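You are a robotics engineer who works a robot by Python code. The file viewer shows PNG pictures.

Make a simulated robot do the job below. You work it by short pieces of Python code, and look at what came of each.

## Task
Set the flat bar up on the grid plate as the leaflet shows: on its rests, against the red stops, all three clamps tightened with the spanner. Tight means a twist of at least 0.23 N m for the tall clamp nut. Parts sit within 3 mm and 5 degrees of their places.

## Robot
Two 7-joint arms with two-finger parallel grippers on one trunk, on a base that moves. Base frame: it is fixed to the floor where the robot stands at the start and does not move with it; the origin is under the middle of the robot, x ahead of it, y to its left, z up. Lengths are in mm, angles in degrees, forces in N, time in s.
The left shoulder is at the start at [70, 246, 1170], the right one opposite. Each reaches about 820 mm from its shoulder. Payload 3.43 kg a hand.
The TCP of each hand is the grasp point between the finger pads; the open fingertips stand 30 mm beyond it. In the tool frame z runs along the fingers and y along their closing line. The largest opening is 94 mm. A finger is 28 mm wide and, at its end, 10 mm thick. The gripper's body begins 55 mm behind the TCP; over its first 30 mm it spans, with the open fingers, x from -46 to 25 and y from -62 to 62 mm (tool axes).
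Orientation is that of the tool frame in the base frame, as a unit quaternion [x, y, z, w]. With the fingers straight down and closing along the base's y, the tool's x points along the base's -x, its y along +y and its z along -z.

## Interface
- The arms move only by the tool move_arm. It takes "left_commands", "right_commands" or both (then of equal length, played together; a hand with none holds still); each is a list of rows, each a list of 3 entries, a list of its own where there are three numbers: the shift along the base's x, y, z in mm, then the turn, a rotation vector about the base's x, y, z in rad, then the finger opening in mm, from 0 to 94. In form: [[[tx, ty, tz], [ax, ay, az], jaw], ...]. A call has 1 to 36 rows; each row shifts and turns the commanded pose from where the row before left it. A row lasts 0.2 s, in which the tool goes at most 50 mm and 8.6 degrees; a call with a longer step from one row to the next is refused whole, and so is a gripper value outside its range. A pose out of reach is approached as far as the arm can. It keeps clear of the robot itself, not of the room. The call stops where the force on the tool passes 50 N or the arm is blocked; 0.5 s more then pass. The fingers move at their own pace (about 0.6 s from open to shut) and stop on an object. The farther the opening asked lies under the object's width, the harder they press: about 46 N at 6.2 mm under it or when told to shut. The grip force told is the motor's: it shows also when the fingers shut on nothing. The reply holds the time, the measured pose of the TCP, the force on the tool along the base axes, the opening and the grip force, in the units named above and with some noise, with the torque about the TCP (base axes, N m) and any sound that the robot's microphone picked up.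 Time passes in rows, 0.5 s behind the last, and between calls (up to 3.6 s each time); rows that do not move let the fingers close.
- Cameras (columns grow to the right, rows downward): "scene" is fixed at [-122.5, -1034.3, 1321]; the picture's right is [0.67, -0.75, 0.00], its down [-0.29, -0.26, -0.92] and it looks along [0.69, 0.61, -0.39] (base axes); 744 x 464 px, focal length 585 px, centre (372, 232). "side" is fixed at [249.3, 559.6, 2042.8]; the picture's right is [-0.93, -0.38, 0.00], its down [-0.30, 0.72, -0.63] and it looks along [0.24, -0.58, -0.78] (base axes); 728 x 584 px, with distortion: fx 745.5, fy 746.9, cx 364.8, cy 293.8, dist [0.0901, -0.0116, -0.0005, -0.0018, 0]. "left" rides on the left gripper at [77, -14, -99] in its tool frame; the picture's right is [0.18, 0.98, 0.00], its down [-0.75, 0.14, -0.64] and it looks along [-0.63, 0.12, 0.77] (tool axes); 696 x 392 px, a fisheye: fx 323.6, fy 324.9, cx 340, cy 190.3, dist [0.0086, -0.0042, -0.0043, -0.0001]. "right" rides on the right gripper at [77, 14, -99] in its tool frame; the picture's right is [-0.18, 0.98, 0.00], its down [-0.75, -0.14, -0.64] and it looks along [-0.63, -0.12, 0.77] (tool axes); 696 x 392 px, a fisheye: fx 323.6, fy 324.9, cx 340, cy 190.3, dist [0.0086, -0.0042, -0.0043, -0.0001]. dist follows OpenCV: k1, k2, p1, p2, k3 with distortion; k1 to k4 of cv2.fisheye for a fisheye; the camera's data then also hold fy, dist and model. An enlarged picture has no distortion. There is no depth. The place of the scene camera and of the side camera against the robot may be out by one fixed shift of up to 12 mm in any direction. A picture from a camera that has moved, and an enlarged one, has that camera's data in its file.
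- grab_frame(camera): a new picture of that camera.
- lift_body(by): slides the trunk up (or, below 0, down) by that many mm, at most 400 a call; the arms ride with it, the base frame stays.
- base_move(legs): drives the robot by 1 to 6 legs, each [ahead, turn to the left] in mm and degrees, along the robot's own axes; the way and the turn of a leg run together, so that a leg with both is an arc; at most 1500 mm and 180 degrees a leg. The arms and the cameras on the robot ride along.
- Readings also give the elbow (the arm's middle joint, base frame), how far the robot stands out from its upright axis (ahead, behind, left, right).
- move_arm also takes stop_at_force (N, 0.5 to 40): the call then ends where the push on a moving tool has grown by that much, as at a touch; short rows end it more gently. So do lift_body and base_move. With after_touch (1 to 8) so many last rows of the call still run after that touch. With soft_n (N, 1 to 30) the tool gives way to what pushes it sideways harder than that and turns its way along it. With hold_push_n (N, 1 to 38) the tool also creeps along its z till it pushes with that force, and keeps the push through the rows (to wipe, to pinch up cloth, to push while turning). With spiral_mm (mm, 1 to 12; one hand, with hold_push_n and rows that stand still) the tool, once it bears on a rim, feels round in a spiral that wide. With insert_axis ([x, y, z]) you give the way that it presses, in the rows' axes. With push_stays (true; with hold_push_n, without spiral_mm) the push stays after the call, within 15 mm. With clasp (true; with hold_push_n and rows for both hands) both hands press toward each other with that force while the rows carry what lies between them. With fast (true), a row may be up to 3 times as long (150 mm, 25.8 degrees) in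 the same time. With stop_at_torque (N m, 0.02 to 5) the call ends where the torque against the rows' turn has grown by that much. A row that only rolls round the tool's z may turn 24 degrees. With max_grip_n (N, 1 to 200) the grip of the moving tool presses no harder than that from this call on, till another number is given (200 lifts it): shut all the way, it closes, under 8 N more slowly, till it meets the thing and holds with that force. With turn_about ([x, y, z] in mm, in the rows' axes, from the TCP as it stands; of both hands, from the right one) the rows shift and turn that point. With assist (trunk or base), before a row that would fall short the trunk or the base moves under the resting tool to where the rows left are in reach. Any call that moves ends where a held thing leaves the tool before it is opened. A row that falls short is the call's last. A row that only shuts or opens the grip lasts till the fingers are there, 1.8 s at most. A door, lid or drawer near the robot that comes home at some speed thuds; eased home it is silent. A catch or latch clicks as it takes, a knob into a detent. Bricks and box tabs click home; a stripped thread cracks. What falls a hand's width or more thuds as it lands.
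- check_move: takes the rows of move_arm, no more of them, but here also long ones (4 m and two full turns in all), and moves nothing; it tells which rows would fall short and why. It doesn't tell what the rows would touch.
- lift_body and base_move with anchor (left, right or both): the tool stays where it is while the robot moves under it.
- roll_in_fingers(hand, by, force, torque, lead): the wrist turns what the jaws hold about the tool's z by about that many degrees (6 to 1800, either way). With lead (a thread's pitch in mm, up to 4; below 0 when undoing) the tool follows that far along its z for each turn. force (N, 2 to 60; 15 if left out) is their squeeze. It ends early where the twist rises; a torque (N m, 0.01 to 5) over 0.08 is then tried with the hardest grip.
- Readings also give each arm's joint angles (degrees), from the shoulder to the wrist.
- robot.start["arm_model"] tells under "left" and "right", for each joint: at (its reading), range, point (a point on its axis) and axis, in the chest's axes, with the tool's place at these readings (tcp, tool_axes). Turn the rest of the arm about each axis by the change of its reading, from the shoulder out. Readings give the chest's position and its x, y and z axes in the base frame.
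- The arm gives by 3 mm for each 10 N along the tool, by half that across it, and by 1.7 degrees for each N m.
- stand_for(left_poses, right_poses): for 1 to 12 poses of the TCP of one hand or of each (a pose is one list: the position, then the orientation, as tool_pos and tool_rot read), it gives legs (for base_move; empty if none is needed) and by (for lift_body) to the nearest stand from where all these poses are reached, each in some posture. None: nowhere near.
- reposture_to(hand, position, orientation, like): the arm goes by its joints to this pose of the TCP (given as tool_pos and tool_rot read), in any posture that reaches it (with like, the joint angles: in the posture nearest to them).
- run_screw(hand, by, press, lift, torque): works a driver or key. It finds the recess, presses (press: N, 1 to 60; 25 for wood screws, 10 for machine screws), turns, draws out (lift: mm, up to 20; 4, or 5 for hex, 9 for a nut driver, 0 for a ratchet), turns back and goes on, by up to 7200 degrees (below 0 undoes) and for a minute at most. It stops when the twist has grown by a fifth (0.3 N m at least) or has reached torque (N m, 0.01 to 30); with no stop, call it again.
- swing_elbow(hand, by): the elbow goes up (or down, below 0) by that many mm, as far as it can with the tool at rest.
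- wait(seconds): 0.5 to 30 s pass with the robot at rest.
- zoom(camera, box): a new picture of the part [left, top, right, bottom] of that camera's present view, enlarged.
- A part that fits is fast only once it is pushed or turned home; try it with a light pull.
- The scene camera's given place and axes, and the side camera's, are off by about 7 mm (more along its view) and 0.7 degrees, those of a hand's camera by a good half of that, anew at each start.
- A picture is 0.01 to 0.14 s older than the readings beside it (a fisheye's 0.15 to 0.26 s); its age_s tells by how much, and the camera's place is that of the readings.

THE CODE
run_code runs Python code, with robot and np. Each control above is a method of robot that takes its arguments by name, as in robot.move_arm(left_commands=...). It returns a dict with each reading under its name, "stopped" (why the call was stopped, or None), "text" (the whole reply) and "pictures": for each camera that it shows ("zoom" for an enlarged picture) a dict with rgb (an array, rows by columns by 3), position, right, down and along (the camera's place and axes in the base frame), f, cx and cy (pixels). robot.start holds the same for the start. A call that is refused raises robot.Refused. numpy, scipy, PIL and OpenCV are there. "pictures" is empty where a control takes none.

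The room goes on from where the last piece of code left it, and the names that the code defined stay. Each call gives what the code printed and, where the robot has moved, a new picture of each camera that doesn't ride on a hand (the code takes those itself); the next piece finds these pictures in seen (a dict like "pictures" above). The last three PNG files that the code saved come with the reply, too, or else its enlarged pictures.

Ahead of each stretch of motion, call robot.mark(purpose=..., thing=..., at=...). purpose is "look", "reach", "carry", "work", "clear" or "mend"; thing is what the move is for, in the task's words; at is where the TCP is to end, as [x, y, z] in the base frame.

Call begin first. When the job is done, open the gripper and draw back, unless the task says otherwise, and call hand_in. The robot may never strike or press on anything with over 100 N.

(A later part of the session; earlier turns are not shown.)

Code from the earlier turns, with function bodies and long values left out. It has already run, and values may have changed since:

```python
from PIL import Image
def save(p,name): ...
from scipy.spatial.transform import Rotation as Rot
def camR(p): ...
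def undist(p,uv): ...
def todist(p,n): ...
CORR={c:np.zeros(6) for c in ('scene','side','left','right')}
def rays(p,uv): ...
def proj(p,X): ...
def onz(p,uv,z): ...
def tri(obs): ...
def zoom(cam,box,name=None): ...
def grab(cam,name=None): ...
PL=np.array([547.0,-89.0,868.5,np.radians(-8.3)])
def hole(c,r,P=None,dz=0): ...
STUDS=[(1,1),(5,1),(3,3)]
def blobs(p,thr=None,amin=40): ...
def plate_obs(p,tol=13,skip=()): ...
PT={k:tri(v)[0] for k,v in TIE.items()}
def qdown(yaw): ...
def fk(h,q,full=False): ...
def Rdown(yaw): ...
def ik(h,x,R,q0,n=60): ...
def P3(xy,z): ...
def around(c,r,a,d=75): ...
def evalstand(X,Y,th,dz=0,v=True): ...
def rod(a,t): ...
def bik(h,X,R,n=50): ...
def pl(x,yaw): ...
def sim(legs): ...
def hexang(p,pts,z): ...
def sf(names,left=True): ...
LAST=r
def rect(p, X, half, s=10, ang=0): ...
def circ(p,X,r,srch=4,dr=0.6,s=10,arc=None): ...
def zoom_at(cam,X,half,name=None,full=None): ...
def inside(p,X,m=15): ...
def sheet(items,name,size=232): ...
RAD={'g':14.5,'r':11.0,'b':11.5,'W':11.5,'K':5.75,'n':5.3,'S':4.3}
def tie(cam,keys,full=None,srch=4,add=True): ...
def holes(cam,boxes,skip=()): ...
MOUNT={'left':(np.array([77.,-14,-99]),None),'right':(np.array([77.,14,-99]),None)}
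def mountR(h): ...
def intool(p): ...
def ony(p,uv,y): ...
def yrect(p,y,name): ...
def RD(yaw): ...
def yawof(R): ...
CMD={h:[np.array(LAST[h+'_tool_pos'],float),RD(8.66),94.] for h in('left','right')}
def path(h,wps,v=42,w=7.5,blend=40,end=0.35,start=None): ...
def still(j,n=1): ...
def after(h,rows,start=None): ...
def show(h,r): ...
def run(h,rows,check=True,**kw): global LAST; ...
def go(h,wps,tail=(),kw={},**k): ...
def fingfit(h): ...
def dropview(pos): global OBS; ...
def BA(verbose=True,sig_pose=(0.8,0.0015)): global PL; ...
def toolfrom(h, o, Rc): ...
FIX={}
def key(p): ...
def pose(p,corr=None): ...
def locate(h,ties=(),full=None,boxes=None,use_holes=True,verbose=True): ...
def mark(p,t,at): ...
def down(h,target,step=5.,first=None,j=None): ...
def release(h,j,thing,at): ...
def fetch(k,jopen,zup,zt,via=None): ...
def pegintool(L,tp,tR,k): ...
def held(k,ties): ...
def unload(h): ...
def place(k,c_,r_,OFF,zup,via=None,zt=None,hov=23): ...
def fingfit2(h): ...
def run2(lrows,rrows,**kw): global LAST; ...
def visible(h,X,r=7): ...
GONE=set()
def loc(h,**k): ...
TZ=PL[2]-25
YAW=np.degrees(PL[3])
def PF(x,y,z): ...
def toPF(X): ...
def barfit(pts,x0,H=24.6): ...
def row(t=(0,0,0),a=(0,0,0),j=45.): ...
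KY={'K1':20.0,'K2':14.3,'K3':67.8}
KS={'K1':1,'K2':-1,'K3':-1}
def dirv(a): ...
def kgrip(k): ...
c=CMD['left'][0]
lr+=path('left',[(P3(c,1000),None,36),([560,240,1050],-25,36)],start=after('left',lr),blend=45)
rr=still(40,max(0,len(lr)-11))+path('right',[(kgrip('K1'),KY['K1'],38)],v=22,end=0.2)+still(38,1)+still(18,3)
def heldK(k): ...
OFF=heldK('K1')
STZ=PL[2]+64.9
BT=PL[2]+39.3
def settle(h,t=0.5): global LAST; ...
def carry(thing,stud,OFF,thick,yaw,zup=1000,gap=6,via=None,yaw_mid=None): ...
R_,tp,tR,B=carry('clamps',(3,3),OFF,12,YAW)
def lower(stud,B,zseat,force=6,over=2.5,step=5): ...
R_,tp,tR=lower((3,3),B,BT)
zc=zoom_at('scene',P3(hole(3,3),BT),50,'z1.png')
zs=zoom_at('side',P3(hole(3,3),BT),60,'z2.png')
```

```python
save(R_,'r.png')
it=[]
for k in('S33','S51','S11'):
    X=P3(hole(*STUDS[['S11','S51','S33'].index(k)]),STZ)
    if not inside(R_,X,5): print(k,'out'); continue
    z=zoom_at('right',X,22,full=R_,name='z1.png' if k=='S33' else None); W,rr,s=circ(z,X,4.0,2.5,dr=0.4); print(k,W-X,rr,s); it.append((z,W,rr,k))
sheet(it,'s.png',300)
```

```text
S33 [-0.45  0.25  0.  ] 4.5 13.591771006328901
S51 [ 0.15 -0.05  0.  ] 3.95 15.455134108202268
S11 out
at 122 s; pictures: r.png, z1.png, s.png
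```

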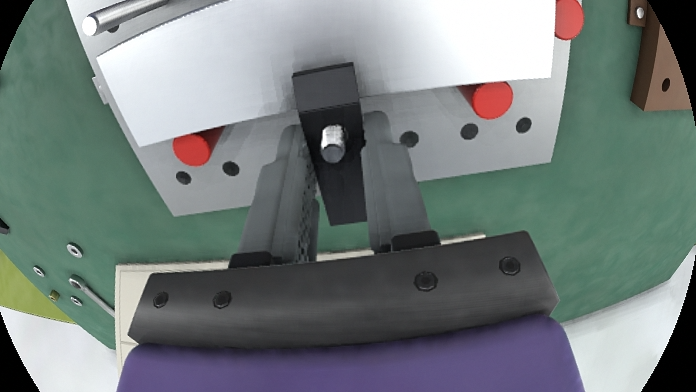

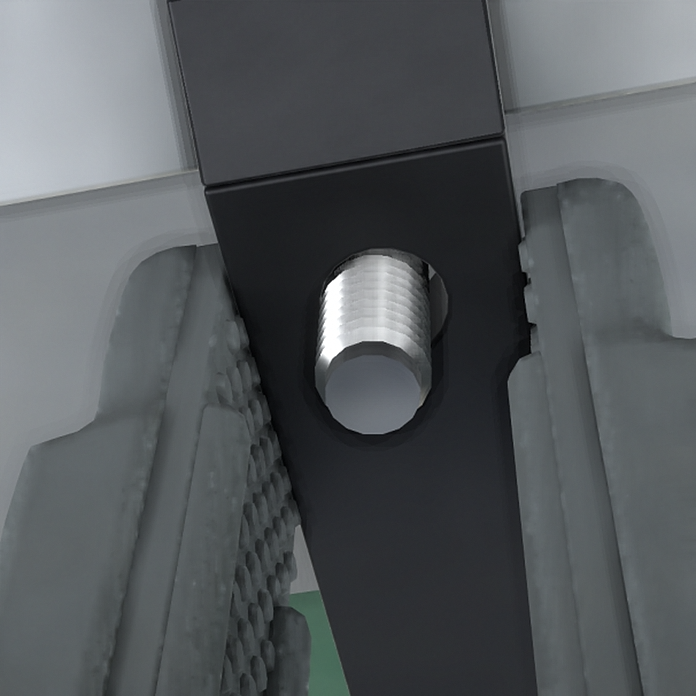

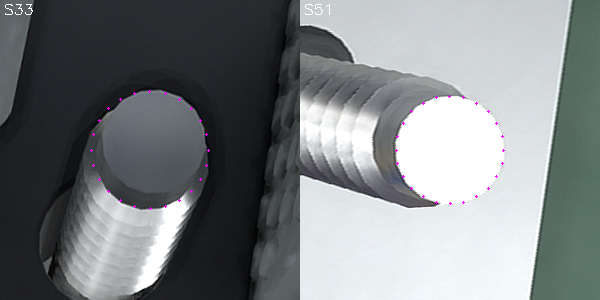

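```python
RAD['S']=3.95
def approach(thing,G,yaw,jopen,jrel,hov=45,zup=990,via=None,yaw_mid=None,**kw):
    h='right'; c=CMD[h][0]; y0=yawof(CMD[h][1]); mark('reach',thing,G)
    rows=still(jrel) if jrel else []
    wps=[(P3(c,zup),y0,None)]+([(via,yaw_mid if yaw_mid is not None else (y0+yaw)/2,jopen)] if via is not None else [])+[(G+[0,0,hov+45],yaw,jopen),(G+[0,0,hov],yaw,jopen)]
    rows+=path(h,wps,start=after(h,rows),blend=[25]+([80] if via is not None else [])+[40],end=0.2)+still(jopen,2)
    r=run(h,rows,**kw)
    R_,tp,tR=loc(h)
    if tp is not None and np.linalg.norm(tp-CMD[h][0])<5: CMD[h][0]=tp.copy()
    return R_,tp,tR
def viewK(k,R_):
    z=zoom_at('right',PT[k]+KS[k]*14*dirv(KY[k]),55,full=R_)
    im=rect(z,PT[k]+KS[k]*12*dirv(KY[k]),50,7,ang=KY[k]).copy(); im=np.clip(im.astype(float)*1.8,0,255).astype(np.uint8); im[::5,350]=[255,0,0]; im[350+KS[k]*84,::5]=[255,0,0]; Image.fromarray(im).save('s.png')
R_,tp,tR=approach('clamps',kgrip('K3'),KY['K3'],40,36,via=np.array([575,-620,1000.]),yaw_mid=40)
save(R_,'r.png'); viewK('K3',R_)
```

```text
t=126.8 right pos [ 431.8 -779.6  918. ] err [ 0.66 -0.75  2.03] rot err [ 0.13 -0.19 -0.23] yaw 67.6 F [0.5, -0.8, 1.0] T [-0.01, 0.04, 0.0] gap 39.2 grip 0.1 | stopped: None
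   q [163.8, 22.0, -61.6, 134.7, 18.7, -22.0, -129.6] chest z 1170.2 ["right joints allow a turn about the tool's z of: [340.0, -60.0]"]
ties ['W2', 'K2', 'K3']
locate n=3 rms 0.03 fix [-0.54 -0.03  0.99] [ 0.01 -0.02  0.03] tool [ 431.48 -779.76  917.9 ] -cmd [ 0.34 -0.91  1.93] rot [ 0.14 -0.02 -0.17]
at 127 s; pictures: scene, side, r.png, s.png
```

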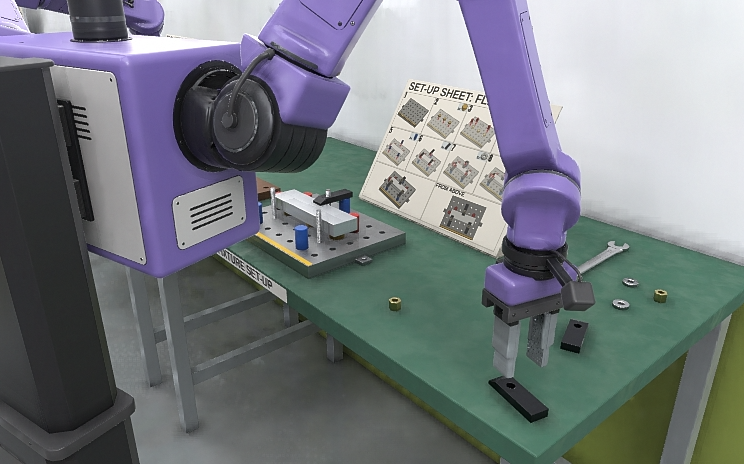

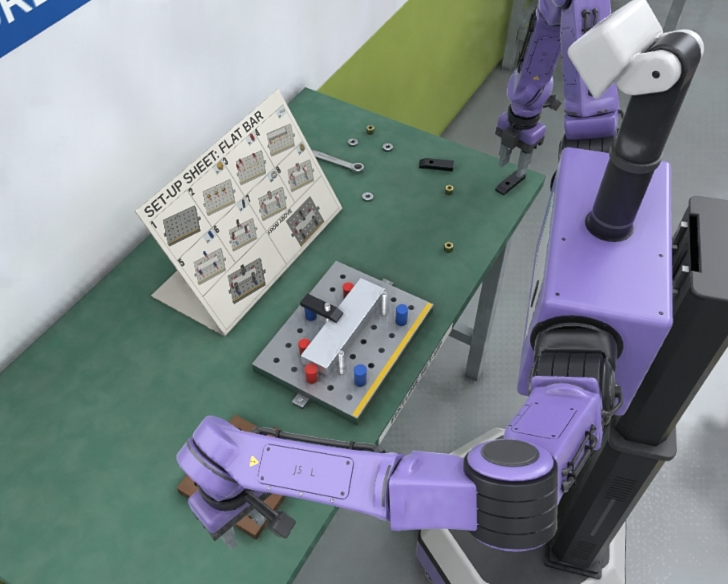

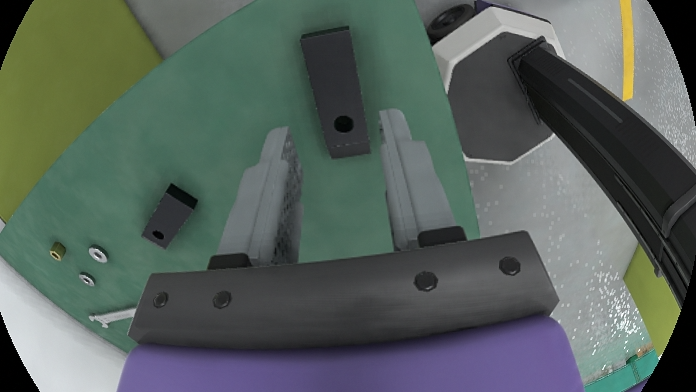

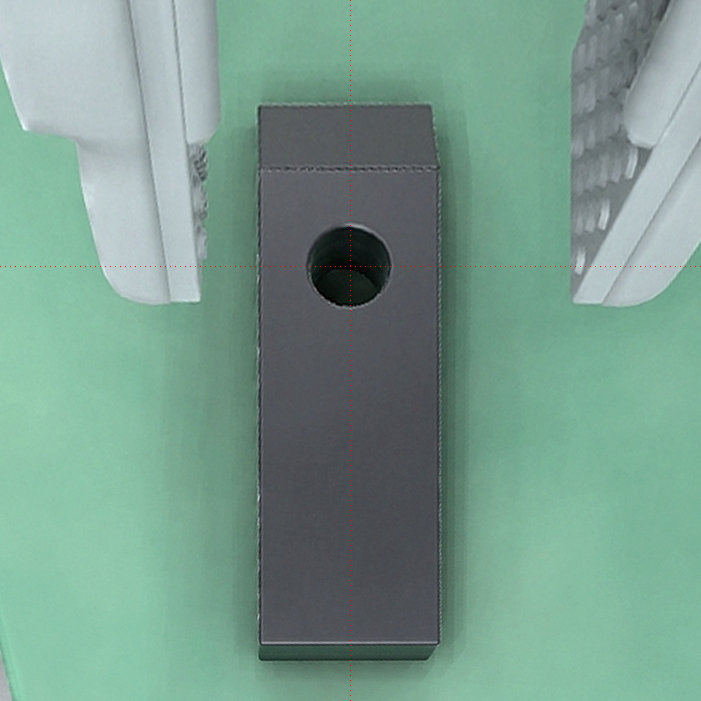

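```python
def pick(G,yaw,jopen,jshut,**kw):
    return go('right',[(G,yaw,jopen)],tail=still(jopen,2)+still(jshut),v=22,end=0.2,kw=kw)
r=pick(kgrip('K3'),KY['K3'],37,18)
OFF=heldK('K3'); GONE.add('K3'); assert 23<r['right_finger_gap']<27 and abs(OFF[1])<1
R_,tp,tR,B=carry('clamps',(1,1),OFF,12,YAW,zup=1003,via=np.array([560,-560,1003.]),yaw_mid=35); save(R_,'r.png')
zs=zoom_at('side',P3(hole(1,1),STZ),60,'z2.png')
```

```text
t=128.7 right pos [ 430.7 -778.9  871.1] err [-0.44 -0.05  0.13] rot err [ 0.06 -0.1  -0.23] yaw 67.6 F [0.0, 0.7, 0.4] T [-0.08, 0.01, -0.01] gap 25.3 grip 45.1 | stopped: None
   q [159.6, 31.5, -58.7, 132.1, 15.8, -13.1, -131.7] chest z 1170.2 ["right joints allow a turn about the tool's z of: [350.0, -80.0]"]
nothing seen
Traceback (most recent call last):
  File "code64", line 5, in <module>
    OFF=heldK('K3'); GONE.add('K3'); assert 23<r['right_finger_gap']<27 and abs(OFF[1])<1
  File "code59", line 10, in heldK
    z=zoom_at('right',PT[k],30,full=R_); W,rr,s=circ(z,PT[k],5.9,3,dr=0.2); OFF=tR.inv().apply(W-tp); print(k,W-PT[k],round(rr,2),'in tool',OFF); sheet([(z,W,rr,k)],'s.png',300); save(R_,'r.png'); CMD['right'][0]=tp.copy(); unload('right'); return OFF
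                                                                                ^^^^^^
AttributeError: 'NoneType' object has no attribute 'inv'
at 129 s; pictures: scene, side, 420_zoom.png
```

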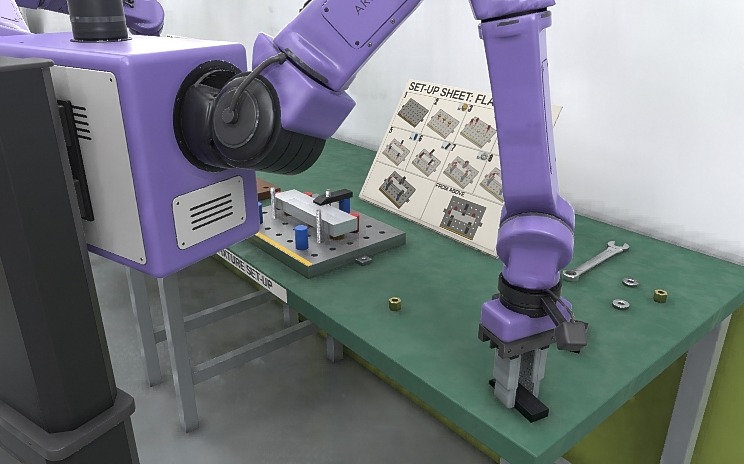

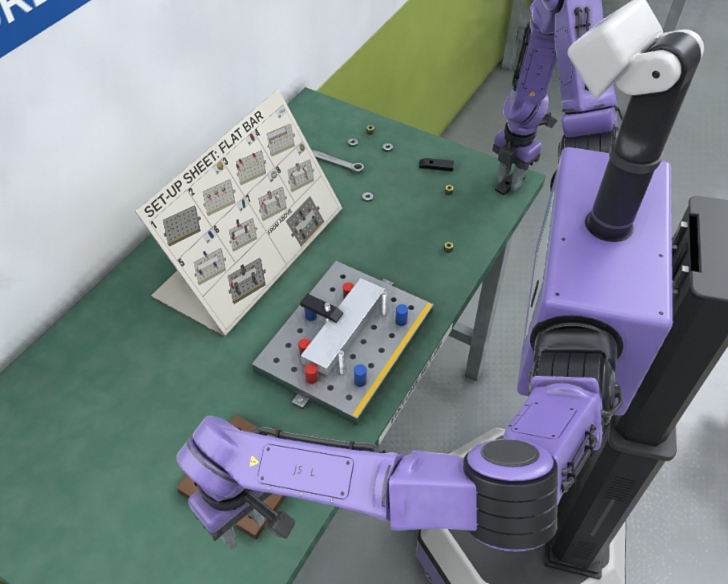

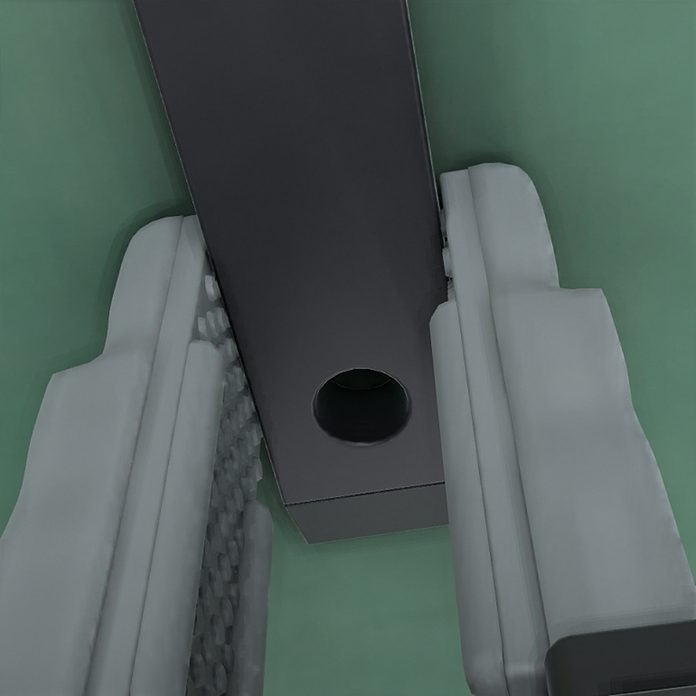

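```python
def fixpose(full,tp,tR):
    h=full['cam']; Rm=mountR(h); c=CORR[h]; Rt=tR.as_matrix()
    o=tp+Rt@(MOUNT[h][0]+Rm@c[:3]); Rc=Rt@Rm@Rot.from_rotvec(c[3:]).as_matrix(); R0=camR(full)
    FIX[key(full)]=np.r_[R0.T@(o-full['position']),Rot.from_matrix(R0.T@Rc).as_rotvec()]-c
def heldR(k,r,dr=0.2,srch=3,dz=0):
    h='right'; full=grab(h); ks=[]
    for n in PT:
        if n[0] in 'WKn' and n not in GONE and n!=k:
            o,R=pose(full); c=(PT[n]-o)@R
            if c[2]>0.4*np.linalg.norm(c) and np.linalg.norm(c)<380 and inside(full,PT[n],8) and visible(h,PT[n],RAD[n[0]]+1): ks.append(n)
    R_,tp,tR=locate(h,ks,full=full)
    if tp is None:
        tp,tR=toolfrom(h,*pose(full)); tp=(tp+CMD[h][0]+np.array(LAST[h+'_tool_pos']))/3; fixpose(full,tp,tR)
    X=PT[k]+[0,0,dz]; z=zoom_at(h,X,26,full=full,name='z1.png'); W,rr,s=circ(z,X,r,srch,dr=dr); OFF=tR.inv().apply(W-tp); print(k,ks,W-X,round(rr,2),'tcp z',round(tp[2]-TZ,2),'in tool',OFF); sheet([(z,W,rr,k)],'s.png',300); CMD[h][0]=tp.copy(); unload(h); return OFF
OFF=heldR('K3',5.85); GONE.add('K3'); assert abs(OFF[1])<1
R_,tp,tR,B=carry('clamps',(1,1),OFF,12,YAW,zup=1003,via=np.array([560,-560,1003.]),yaw_mid=35); save(R_,'r.png')
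zs=zoom_at('side',P3(hole(1,1),STZ),60,'z2.png')
```

```text
nothing seen
K3 [] [0.55 0.9  0.  ] 5.75 tcp z 32.96 in tool [-11.01  -0.33  21.63]
Traceback (most recent call last):
  File "code65", line 17, in <module>
    R_,tp,tR,B=carry('clamps',(1,1),OFF,12,YAW,zup=1003,via=np.array([560,-560,1003.]),yaw_mid=35); save(R_,'r.png')
               ~~~~~^^^^^^^^^^^^^^^^^^^^^^^^^^^^^^^^^^^^^^^^^^^^^^^^^^^^^^^^^^^^^^^^^^^^^^^^^^^^^^
  File "code60", line 13, in carry
    run(h,rows)
    ~~~^^^^^^^^
  File "code27", line 42, in run
    if 'every row is in reach' not in c: raise RuntimeError(c)
                                         ^^^^^^^^^^^^^^^^^^^^^
RuntimeError: right hand would fall short: row 17 (row 17: the arm would meet the robot's body; short by 19.0 mm and 2.0 degrees; another posture of the arm reaches the last pose; with assist the robot looks for a place from which the rows are in reach)
at 129 s; pictures: scene, side, z1.png, s.png
```

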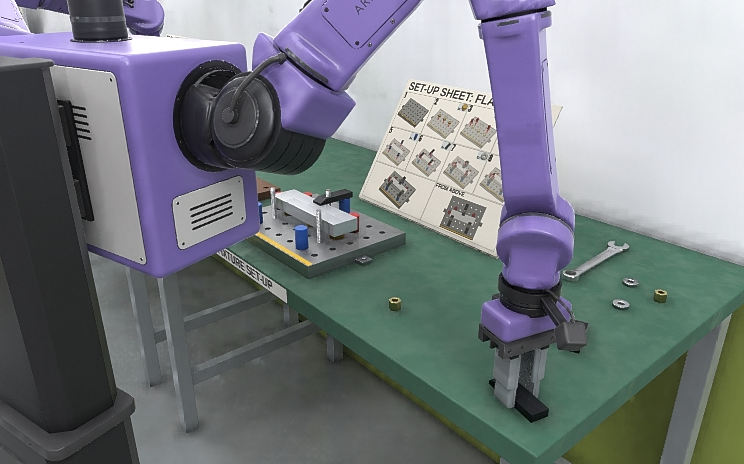

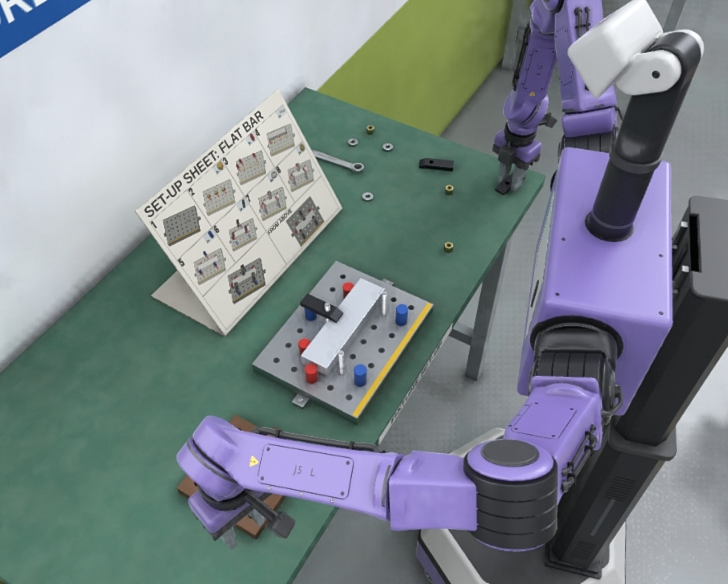

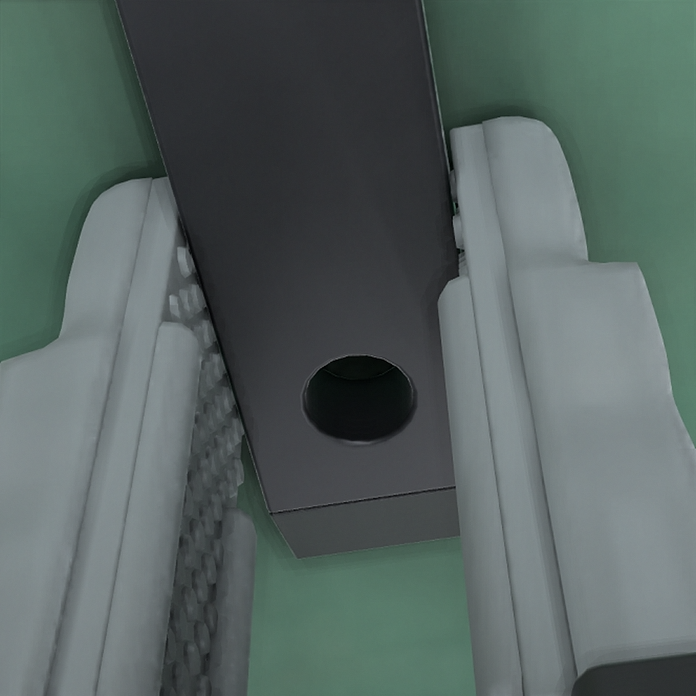

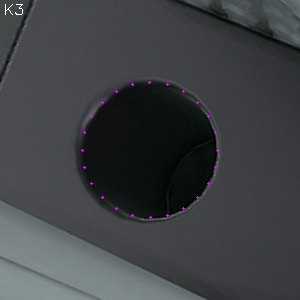

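```python
def chk(h,wps,**k):
    rows=path(h,wps,**k); t=robot.check_move(**{h+'_commands':rows})['text']
    import re
    m=re.search(r'row (\d+)',t); s=''
    if m: s=str(after(h,rows[:int(m.group(1))])[0])
    return len(rows),s,t[:330]
c=CMD['right'][0]; T=P3(hole(1,1),STZ+6)-RD(YAW).apply(OFF+[0,0,12]); print(T)
for via,via2,zup in [([560,-560],None,985),([620,-540],None,985),([620,-540],[630,-250],985),([620,-540],[650,-250],1003),([600,-540],[620,-250],978)]:
    w=[(P3(c,950)+[10,20,0],62,None),(P3(via,zup),30,None)]+([(P3(via2,zup),0,None)] if via2 else [])+[(P3(T,zup),YAW,None),(T,YAW,None),(T-[0,0,32],YAW,None)]
    print(via,via2,zup,chk('right',w,blend=[50,70]+([70] if via2 else [])+[15,0]))
```

```text
[ 568.66 -136.47  967.49]
[560, -560] None 985 (21, '[ 567.26 -204.64  985.  ]', "right hand would fall short: row 17 (row 17: the arm would meet the robot's body; short by 37.0 mm and 3.0 degrees; another posture of the arm reaches the last pose; with assist the robot looks for a place from which the rows are in reach)")
[620, -540] None 985 (21, '[ 583.18 -250.62  985.  ]', "right hand would fall short: row 16 (row 16: the arm would meet the robot's body; short by 10.0 mm and 1.0 degrees; another posture of the arm reaches the last pose; with assist the robot looks for a place from which the rows are in reach)")
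[620, -540] [630, -250] 985 (21, '[ 619.39 -242.63  985.  ]', "right hand would fall short: row 16 (row 16: the arm would meet the robot's body; short by 31.0 mm and 3.0 degrees; another posture of the arm reaches the last pose; with assist the robot looks for a place from which the rows are in reach)")
[620, -540] [650, -250] 1003 (22, '[ 578.33 -149.97 1003.  ]', "right hand would fall short: row 19 (row 19: the arm would meet the robot's body; short by 39.0 mm and 2.0 degrees; another posture of the arm reaches the last pose; with assist the robot looks for a place from which the rows are in reach)")
[600, -540] [620, -250] 978 (21, '[ 611.63 -246.7   978.  ]', "right hand would fall short: row 16 (row 16: the arm would meet the robot's body; short by 29.0 mm and 3.0 degrees; another posture of the arm reaches the last pose; with assist the robot looks for a place from which the rows are in reach)")
at 129 s; pictures: scene, side
```

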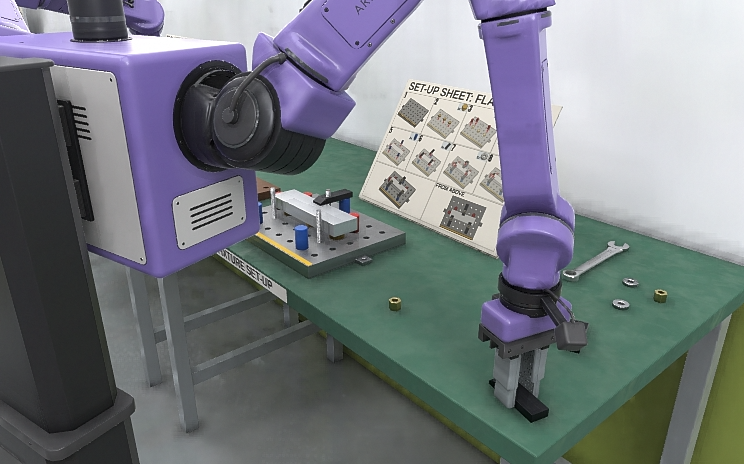

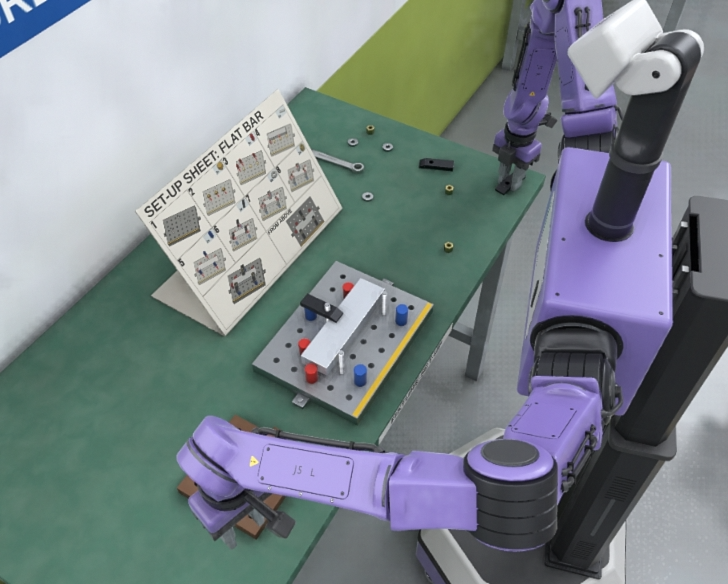

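```python
X0,Y0=LAST['chest position'][:2]; TH0=8.66
def arc(d,a): return (X0+d*np.cos(np.radians(TH0+a/2)),Y0+d*np.sin(np.radians(TH0+a/2)),TH0+a)
RT2=[('K2',P3(PT['K2'],871),14),('W1',P3(PT['W1'],870),-8),('W2',P3(PT['W2'],870),-8),('W3',P3(PT['W3'],870),-8),('nC',P3(PT['nutC'],874),-9),('nA',P3(PT['nutA'],874),-5),('nB',P3(PT['nutB'],874),-12),('11',P3(hole(1,1),945),-8),('11h',P3(hole(1,1),1000),-8),('51',P3(hole(5,1),945),-8),('33',P3(hole(3,3),945),-8),('sp',np.array([842,-698,870.]),-6),('t11',P3(around(1,1,20,65),955),20),('t11b',P3(around(1,1,-35,65),955),-35),('t33',P3(around(3,3,-100,65),955),-100),('t51',P3(around(5,1,-90,65),955),-90),('K3',P3(PT['K3'],960),67)]
cand=[(d,a) for d in(0,-30,-50,-70,-90) for a in(10,15,20,25)]; dzs=(-100,-50,0,45,85); XX=[];RR=[]
for d,a in cand:
    X,Y,th=arc(d,a); Rz=Rot.from_euler('z',th,degrees=True).as_matrix()
    for n,x,yaw in RT2:
        for dz in dzs: XX.append(Rz.T@(x-[X,Y,1170.9+dz]));RR.append(Rz.T@Rdown(yaw))
q,e,m=bik('right',np.array(XX),np.array(RR)); S5=np.where(e>1,-e,m).reshape(len(cand),-1,5); Q5=q.reshape(len(cand),-1,5,7); n2=[t[0] for t in RT2]
for i,cd in enumerate(cand):
    X,Y,th=arc(*cd); sh=np.array([X,Y])+Rot.from_euler('z',th,degrees=True).apply([70,-246,0])[:2]; v=hole(1,1)[:2]-sh
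    print(cd,'az11',round(np.degrees(np.arctan2(v[1],v[0]))-th),'nA',S5[i,5].round(),'W3',S5[i,3].round(),'nC',S5[i,4].round(),'sp',S5[i,11].round(),'t51',S5[i,15].round(),'nB',S5[i,6,2].round())
```

```text
(0, 10) az11 36 nA [-110. -128.  -80.  -21.    3.] W3 [27. 26. 24. 21. 17.] nC [25. 25. 23. 19. 15.] sp [31. 30. 28. 26. 22.] t51 [-20.   1.   8.  10.  11.] nB 15.0
(0, 15) az11 32 nA [-149. -172. -115.  -49.    1.] W3 [29. 28. 27. 24. 20.] nC [27. 26. 25. 22. 18.] sp [33. 32. 31. 29. 26.] t51 [-75. -26.   4.   5.   8.] nB 14.0
(0, 20) az11 27 nA [-178. -215. -147.  -71.   -6.] W3 [31. 30. 28. 26. 22.] nC [28. 28. 26. 23. 20.] sp [35. 34. 33. 31. 28.] t51 [-144.  -52.   -7.    1.    4.] nB 13.0
(0, 25) az11 23 nA [-203. -256. -170.  -89.  -18.] W3 [31. 31. 29. 27. 24.] nC [29. 28. 26. 24. 20.] sp [36. 36. 34. 32. 29.] t51 [-120.  -39.  -53.  -33.    0.] nB 14.0
(-30, 10) az11 33 nA [-71. -59. -21.   3.   8.] W3 [20. 19. 17. 11. -9.] nC [ 19.  18.  15.   7. -11.] sp [25. 24. 22. 18. 13.] t51 [ 0.  5. 12. 16. 13.] nB 19.0
(-30, 15) az11 29 nA [-111.  -99.  -56.   -2.    5.] W3 [24. 23. 21. 17. 10.] nC [22. 21. 19. 15. -1.] sp [28. 27. 25. 23. 19.] t51 [-49.   1.  10.  11.  14.] nB 17.0
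(-30, 20) az11 25 nA [-149. -136.  -87.  -27.    3.] W3 [26. 25. 23. 20. 16.] nC [24. 23. 21. 18. 12.] sp [30. 30. 28. 26. 22.] t51 [-101.  -24.    5.    7.   10.] nB 16.0
(-30, 25) az11 20 nA [-178. -169. -113.  -47.    1.] W3 [27. 27. 25. 22. 18.] nC [25. 24. 22. 19. 14.] sp [32. 32. 30. 28. 25.] t51 [-119.  -43.    1.    3.    5.] nB 16.0
(-50, 10) az11 32 nA [-31. -18.   2.   6.  11.] W3 [ 14.  12.  -1. -14. -24.] nC [ 12.  10.  -4. -16. -26.] sp [ 19.  18.  15.   8. -12.] t51 [ 2.  7. 15. 16. 14.] nB 22.0
(-50, 15) az11 28 nA [-71. -56. -18.   3.   8.] W3 [ 19.  18.  15.   7. -12.] nC [ 17.  16.  12.  -3. -15.] sp [24. 23. 21. 17. 11.] t51 [-28.   3.  12.  15.  14.] nB 20.0
(-50, 20) az11 24 nA [-107.  -92.  -50.    0.    6.] W3 [22. 21. 19. 15. -1.] nC [20. 19. 17. 11. -7.] sp [27. 26. 24. 21. 17.] t51 [-68.   0.   9.  11.  13.] nB 19.0
(-50, 25) az11 19 nA [-140. -124.  -77.  -20.    4.] W3 [24. 23. 21. 18. 12.] nC [22. 21. 19. 14. -1.] sp [29. 29. 27. 24. 21.] t51 [-84. -17.   5.   7.   9.] nB 18.0
(-70, 10) az11 31 nA [ 1.  2.  5.  9. 14.] W3 [-11. -15. -20. -31. -41.] nC [-13. -17. -22. -31. -41.] sp [ 11.   7.  -8. -18. -27.] t51 [ 4. 10. 17. 17. 15.] nB 25.0
(-70, 15) az11 27 nA [-29. -16.   2.   6.  11.] W3 [ 12.   9.  -5. -17. -27.] nC [  8.   4.  -9. -19. -29.] sp [ 18.  17.  14.   4. -14.] t51 [-5.  6. 15. 17. 15.] nB 23.0
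(-70, 20) az11 22 nA [-65. -51. -14.   3.   8.] W3 [ 17.  16.  12.  -3. -16.] nC [ 15.  14.   8.  -9. -21.] sp [23. 22. 19. 15.  6.] t51 [-38.   3.  12.  15.  16.] nB 21.0
(-70, 25) az11 18 nA [-98. -83. -42.   1.   6.] W3 [20. 19. 17. 11. -7.] nC [ 18.  17.  13.  -1. -21.] sp [26. 25. 23. 20. 15.] t51 [-53.   1.   9.  11.  13.] nB 20.0
(-90, 10) az11 29 nA [ 5.  6.  9. 13. 18.] W3 [-31. -34. -35. -48. -58.] nC [-31. -34. -39. -47. -57.] sp [-19. -20. -28. -37. -47.] t51 [ 7. 13. 20. 18. 16.] nB 28.0
(-90, 15) az11 25 nA [ 1.  2.  5. 10. 14.] W3 [-14. -18. -24. -33. -43.] nC [-16. -19. -25. -33. -43.] sp [  9.  -1. -11. -21. -31.] t51 [ 2.  9. 17. 18. 16.] nB 26.0
(-90, 20) az11 21 nA [-26. -12.   2.   6.  11.] W3 [  8.  -1. -10. -20. -31.] nC [ -2.  -5. -14. -22. -33.] sp [ 17.  16.  12.  -4. -16.] t51 [-10.   6.  15.  18.  17.] nB 24.0
(-90, 25) az11 17 nA [-59. -45.  -8.   4.   9.] W3 [ 15.  14.   8.  -9. -21.] nC [ 12.  10.  -3. -14. -23.] sp [21. 20. 18. 13. -3.] t51 [-26.   4.  13.  15.  17.] nB 22.0
at 129 s; pictures: none, as the robot has not moved
```

```python
mark('carry','clamps',T)
c=CMD['right'][0]
rows=[row((0,0,6),j=18)]; rows+=path('right',[(P3(c,925),None,None),(P3(c,975)+[55,25,0],52,None)],start=after('right',rows),blend=40,end=0.6)
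r=run('right',rows)
def heading(r): a=r['chest axes'][0]; return np.degrees(np.arctan2(a[1],a[0]))
def rebase(r0,r1):
    da=heading(r1)-heading(r0); Rz=Rot.from_euler('z',da,degrees=True)
    for h in CMD:
        p=np.array(r1['chest position'])+Rz.apply(CMD[h][0]-np.array(r0['chest position']))
        CMD[h][0]=(p+2*np.array(r1[h+'_tool_pos']))/3; CMD[h][1]=Rz*CMD[h][1]; show(h,r1)
    print('chest',r1['chest position'],heading(r1))
r1=robot.base_move(legs=[[-60,19]]); rebase(r,r1); LAST=r1
c=CMD['right'][0]
print(chk('right',[(P3(T,1000),YAW,None),(T,YAW,None),(T-[0,0,32],YAW,None)],blend=[30,0]))
```

```text
t=130.6 right pos [ 487.5 -752.2  973.8] err [ 1.5   1.58 -1.2 ] rot err [ 0.1  -0.21  0.05] yaw 52.1 F [0.2, 0.9, -1.7] T [0.01, -0.02, -0.03] gap 25.3 grip 45.4 | stopped: None
   q [161.3, 6.9, -53.5, 133.3, 31.1, -36.7, -105.6] chest z 1170.5 ["right joints allow a turn about the tool's z of: [300.0, -80.0]"]
t=132.5 left pos [ 300.   324.2 1051.8] err [0.29 0.55 0.67] rot err [-0.12 -0.11  0.17] yaw -5.5 F [0.5, -1.1, 0.8] T [0.02, 0.02, 0.03] gap 35.8 grip 0.1 | stopped: None
   q [162.5, 55.8, 3.8, 93.0, -31.1, -88.1, -3.0] chest z 1170.3 
t=132.5 right pos [ 560.5 -639.   975.1] err [0.73 0.23 0.1 ] rot err [ 0.17 -0.44 -0.14] yaw 71.2 F [0.2, -1.0, -1.6] T [0.01, 0.01, 0.03] gap 25.3 grip 45.6 | stopped: None
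   q [161.3, 7.0, -53.5, 133.1, 31.0, -36.7, -105.6] chest z 1170.3 
chest [106.4, -323.7, 1170.3] 27.94880001646621
(16, '', 'every row is in reach')
at 132 s; pictures: scene, side
```

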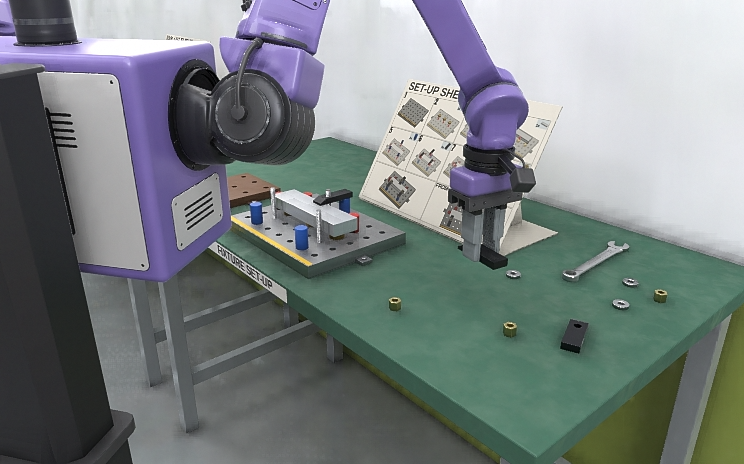

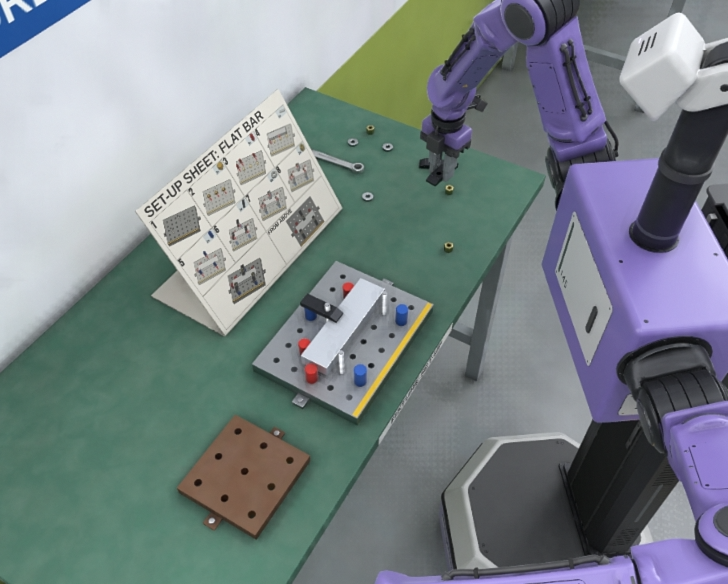

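```python
SK={(1,1):'S11',(5,1):'S51',(3,3):'S33'}
for s,k in SK.items(): PT[k]=P3(hole(*s),STZ)
COVER=set()
def locP(h='right',skip=()):
    full=grab(h); ks=[k for s,k in SK.items() if s not in COVER and s not in skip and inside(full,PT[k],10) and visible(h,PT[k],6)]
    return locate(h,ks,full=full)
def carry(thing,stud,OFF,thick,yaw,zup=1000,gap=6,via=None,yaw_mid=None,lift=True,nstill=3):
    h='right'; c=CMD[h][0]; j=CMD[h][2]; R=RD(yaw)
    T=P3(hole(*stud),STZ+gap)-R.apply([OFF[0],OFF[1],OFF[2]+thick]); mark('carry',thing,T)
    rows=[row((0,0,6),j=j)] if lift else []
    y0=yawof(CMD[h][1]); wps=[];bl=[]
    if lift: wps+=[(P3(c,zup-25)+(P3(T,0)-P3(c,0))*0.06,y0+(yaw-y0)*0.08,None)];bl+=[55]
    if via is not None: wps+=[(via,yaw_mid if yaw_mid is not None else (y0+yaw)/2,None)];bl+=[60]
    wps+=[(P3(T,zup),yaw,None),(T,yaw,None)];bl+=[30]
    rows+=path(h,wps,start=after(h,rows),blend=bl,end=0.2)+still(j,nstill)
    run(h,rows)
    R_,tp,tR=locP(h,skip=[stud]); assert np.linalg.norm(tp-CMD[h][0])<6; CMD[h][0]=tp.copy()
    B=tp+tR.apply([OFF[0],OFF[1],OFF[2]+thick]); print('bottom of hole vs stud top',B-P3(hole(*stud),STZ)); return R_,tp,tR,B
R_,tp,tR,B=carry('clamps',(1,1),OFF,12,YAW,zup=1003,lift=False); save(R_,'r.png')
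zs=zoom_at('side',P3(hole(1,1),STZ),60,'z2.png'); zc=zoom_at('scene',P3(hole(1,1),STZ),45,'z1.png')
```

```text
t=136.7 right pos [ 569.  -134.6  969. ] err [0.34 1.87 1.51] rot err [-0.25 -0.33 -0.  ] yaw -8.0 F [-1.5, -0.2, -1.4] T [0.02, 0.04, 0.03] gap 25.3 grip 45.7 | stopped: None
   q [141.8, -14.2, 20.7, 94.1, 10.4, -53.1, 77.4] chest z 1169.7 ["right joints allow a turn about the tool's z of: [0.0, -340.0]"]
locate n=10 rms 0.03 fix [-0.86 -1.2   0.54] [ 0.   -0.04 -0.  ] tool [ 569.19 -134.55  968.14] -cmd [0.53 1.92 0.65] rot [-0.22 -0.41 -0.01]
bottom of hole vs stud top [0.77 1.78 6.74]
at 137 s; pictures: scene, side, r.png, z2.png, z1.png
```

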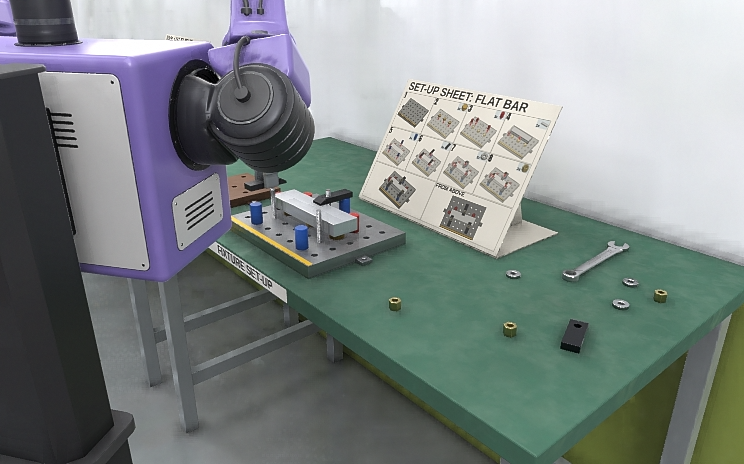

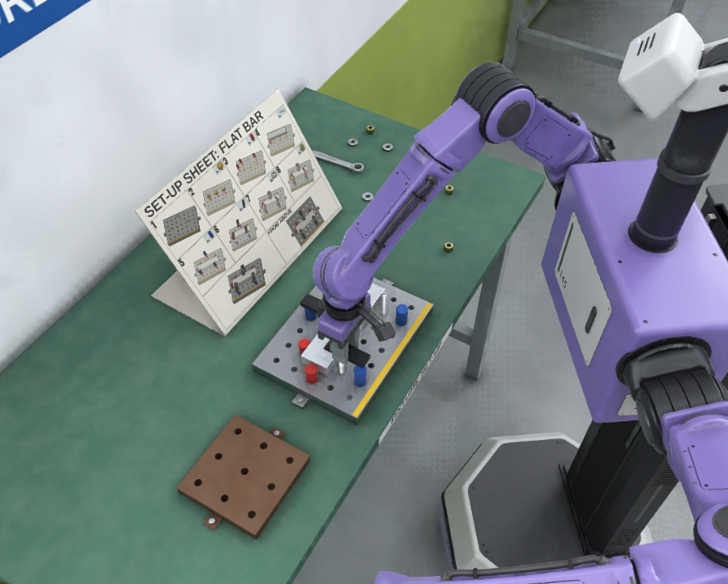

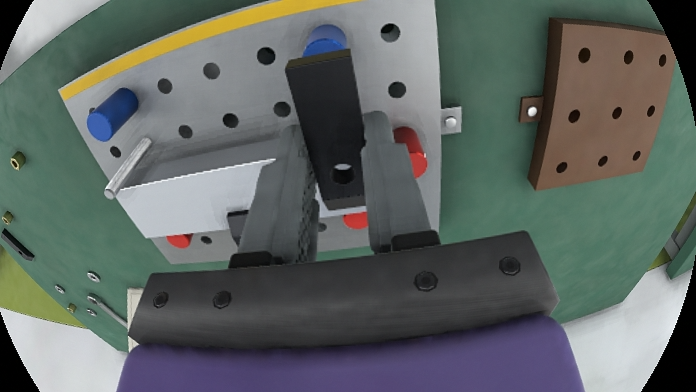

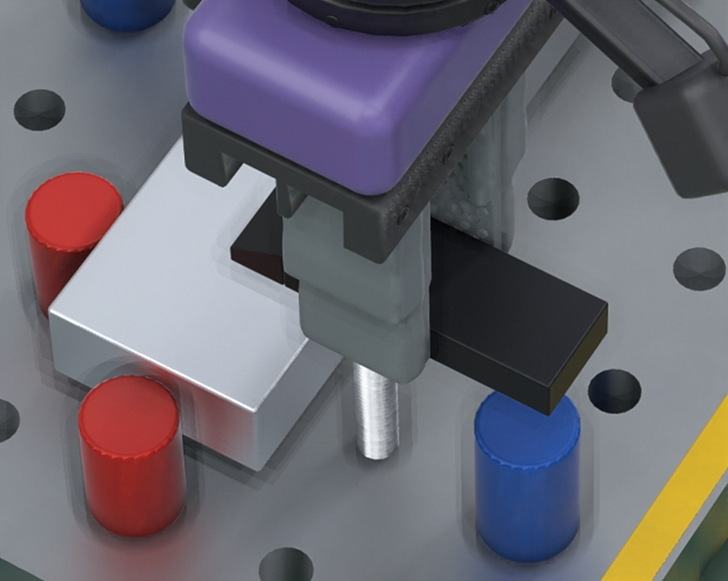

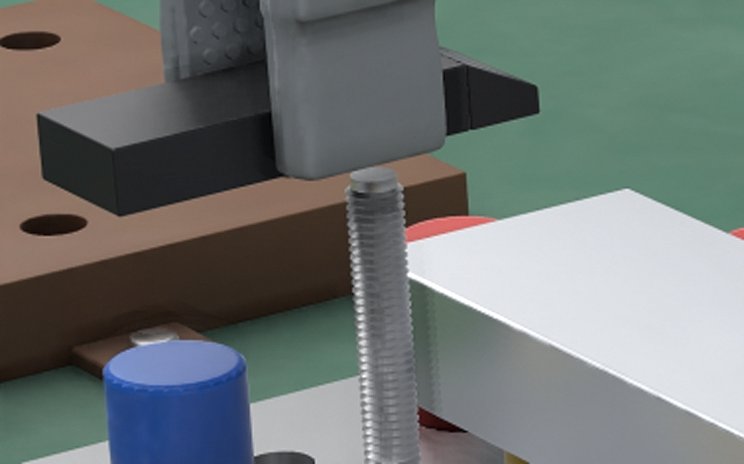

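```python
def lower(stud,OFF,thick,tR,zseat,yaw,force=6,over=2.5,step=5):
    h='right'; R=RD(yaw); CMD[h][1]=tR
    T=P3(hole(*stud),zseat-over)-R.apply([OFF[0],OFF[1],OFF[2]+thick])
    rows=down(h,T,step); rows[0][1]=(R*tR.inv()).as_rotvec().tolist()
    r=run(h,rows,stop_at_force=force)
    R_,tp,tR=locP(h,skip=[stud])
    CMD[h][0]=tp.copy(); unload(h); B=tp+tR.apply([OFF[0],OFF[1],OFF[2]+thick]); print('bottom vs seat',B-P3(hole(*stud),zseat))
    return R_,tp,tR
R_,tp,tR=lower((1,1),OFF,12,tR,BT,YAW)
zs=zoom_at('side',P3(hole(1,1),BT),60,'z2.png'); zc=zoom_at('scene',P3(hole(1,1),BT),50,'z1.png')
```

```text
t=138.9 right pos [ 569.6 -136.7  937.4] err [ 0.94 -0.23  4.01] rot err [-0.33  0.14 -0.  ] yaw -8.0 F [0.1, 0.2, -1.6] T [0.01, -0.02, 0.01] gap 25.3 grip 44.7 | stopped: stopped in row 7 (right hand): the force on the tool changed by as much as was asked; the commanded pose now lies on the row's line, as far along as the tool got
   q [136.9, -13.2, 21.0, 93.8, 5.4, -49.4, 78.7] chest z 1169.7 ["right joints allow a turn about the tool's z of: [10.0, -310.0]", "stopped in row 7 (right hand): the force on the tool changed by as much as was asked; the commanded pose now lies on the row's line, as far along as the tool got"]
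locate n=5 rms 0.03 fix [-0.57 -0.54  0.98] [0.   0.07 0.11] tool [ 568.81 -136.37  935.42] -cmd [-0.79  0.33 -1.98] rot [-0.16  0.12  0.03]
bottom vs seat [ 0.08  0.01 -0.49]
at 139 s; pictures: scene, side, z2.png, z1.png
```

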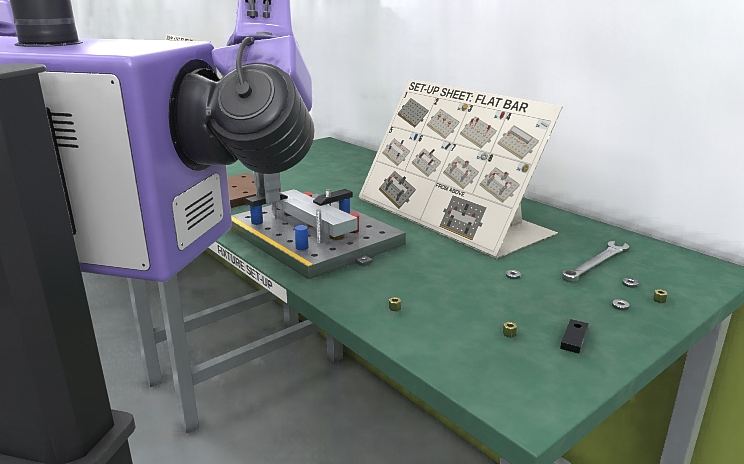

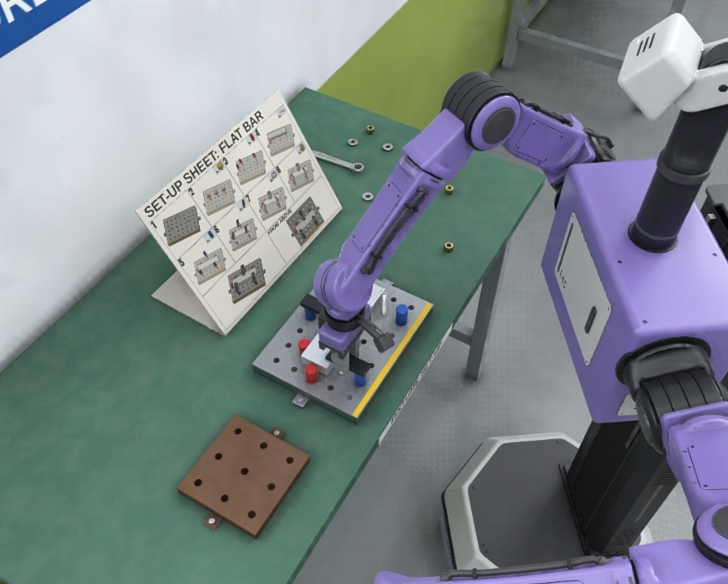

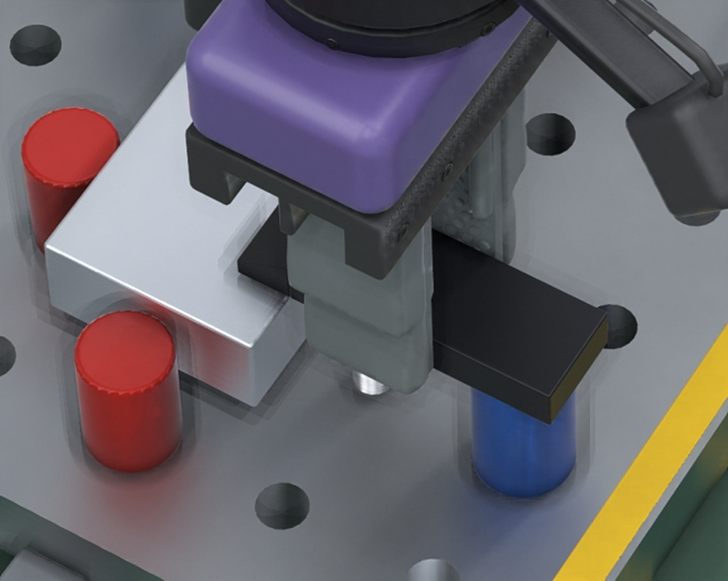

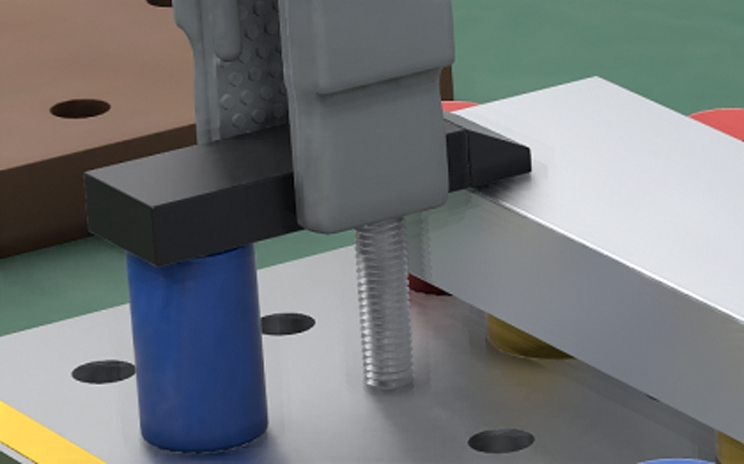

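```python
R_,tp,tR=approach('clamps',kgrip('K2'),KY['K2'],40,36,zup=995,via=np.array([600,-450,995.]),yaw_mid=3)
save(R_,'r.png'); viewK('K2',R_)
```

```text
t=144.2 right pos [ 614.2 -776.7  918.9] err [ 1.72 -1.81  2.93] rot err [-0.27  0.31 -0.16] yaw 14.1 F [-0.6, 0.2, 0.5] T [0.0, 0.03, 0.02] gap 39.3 grip 0.1 | stopped: None
   q [155.2, 34.6, -60.5, 104.7, 20.9, -40.2, -50.4] chest z 1169.4 ["right joints allow a turn about the tool's z of: [250.0, -140.0]"]
ties ['nutB', 'K2']
locate n=2 rms 0.01 fix [-0.7  -0.78  0.37] [ 0.03 -0.04  0.01] tool [ 612.35 -776.27  917.23] -cmd [-0.14 -1.37  1.27] rot [-0.34  0.41 -0.16]
at 144 s; pictures: scene, side, r.png, s.png
```

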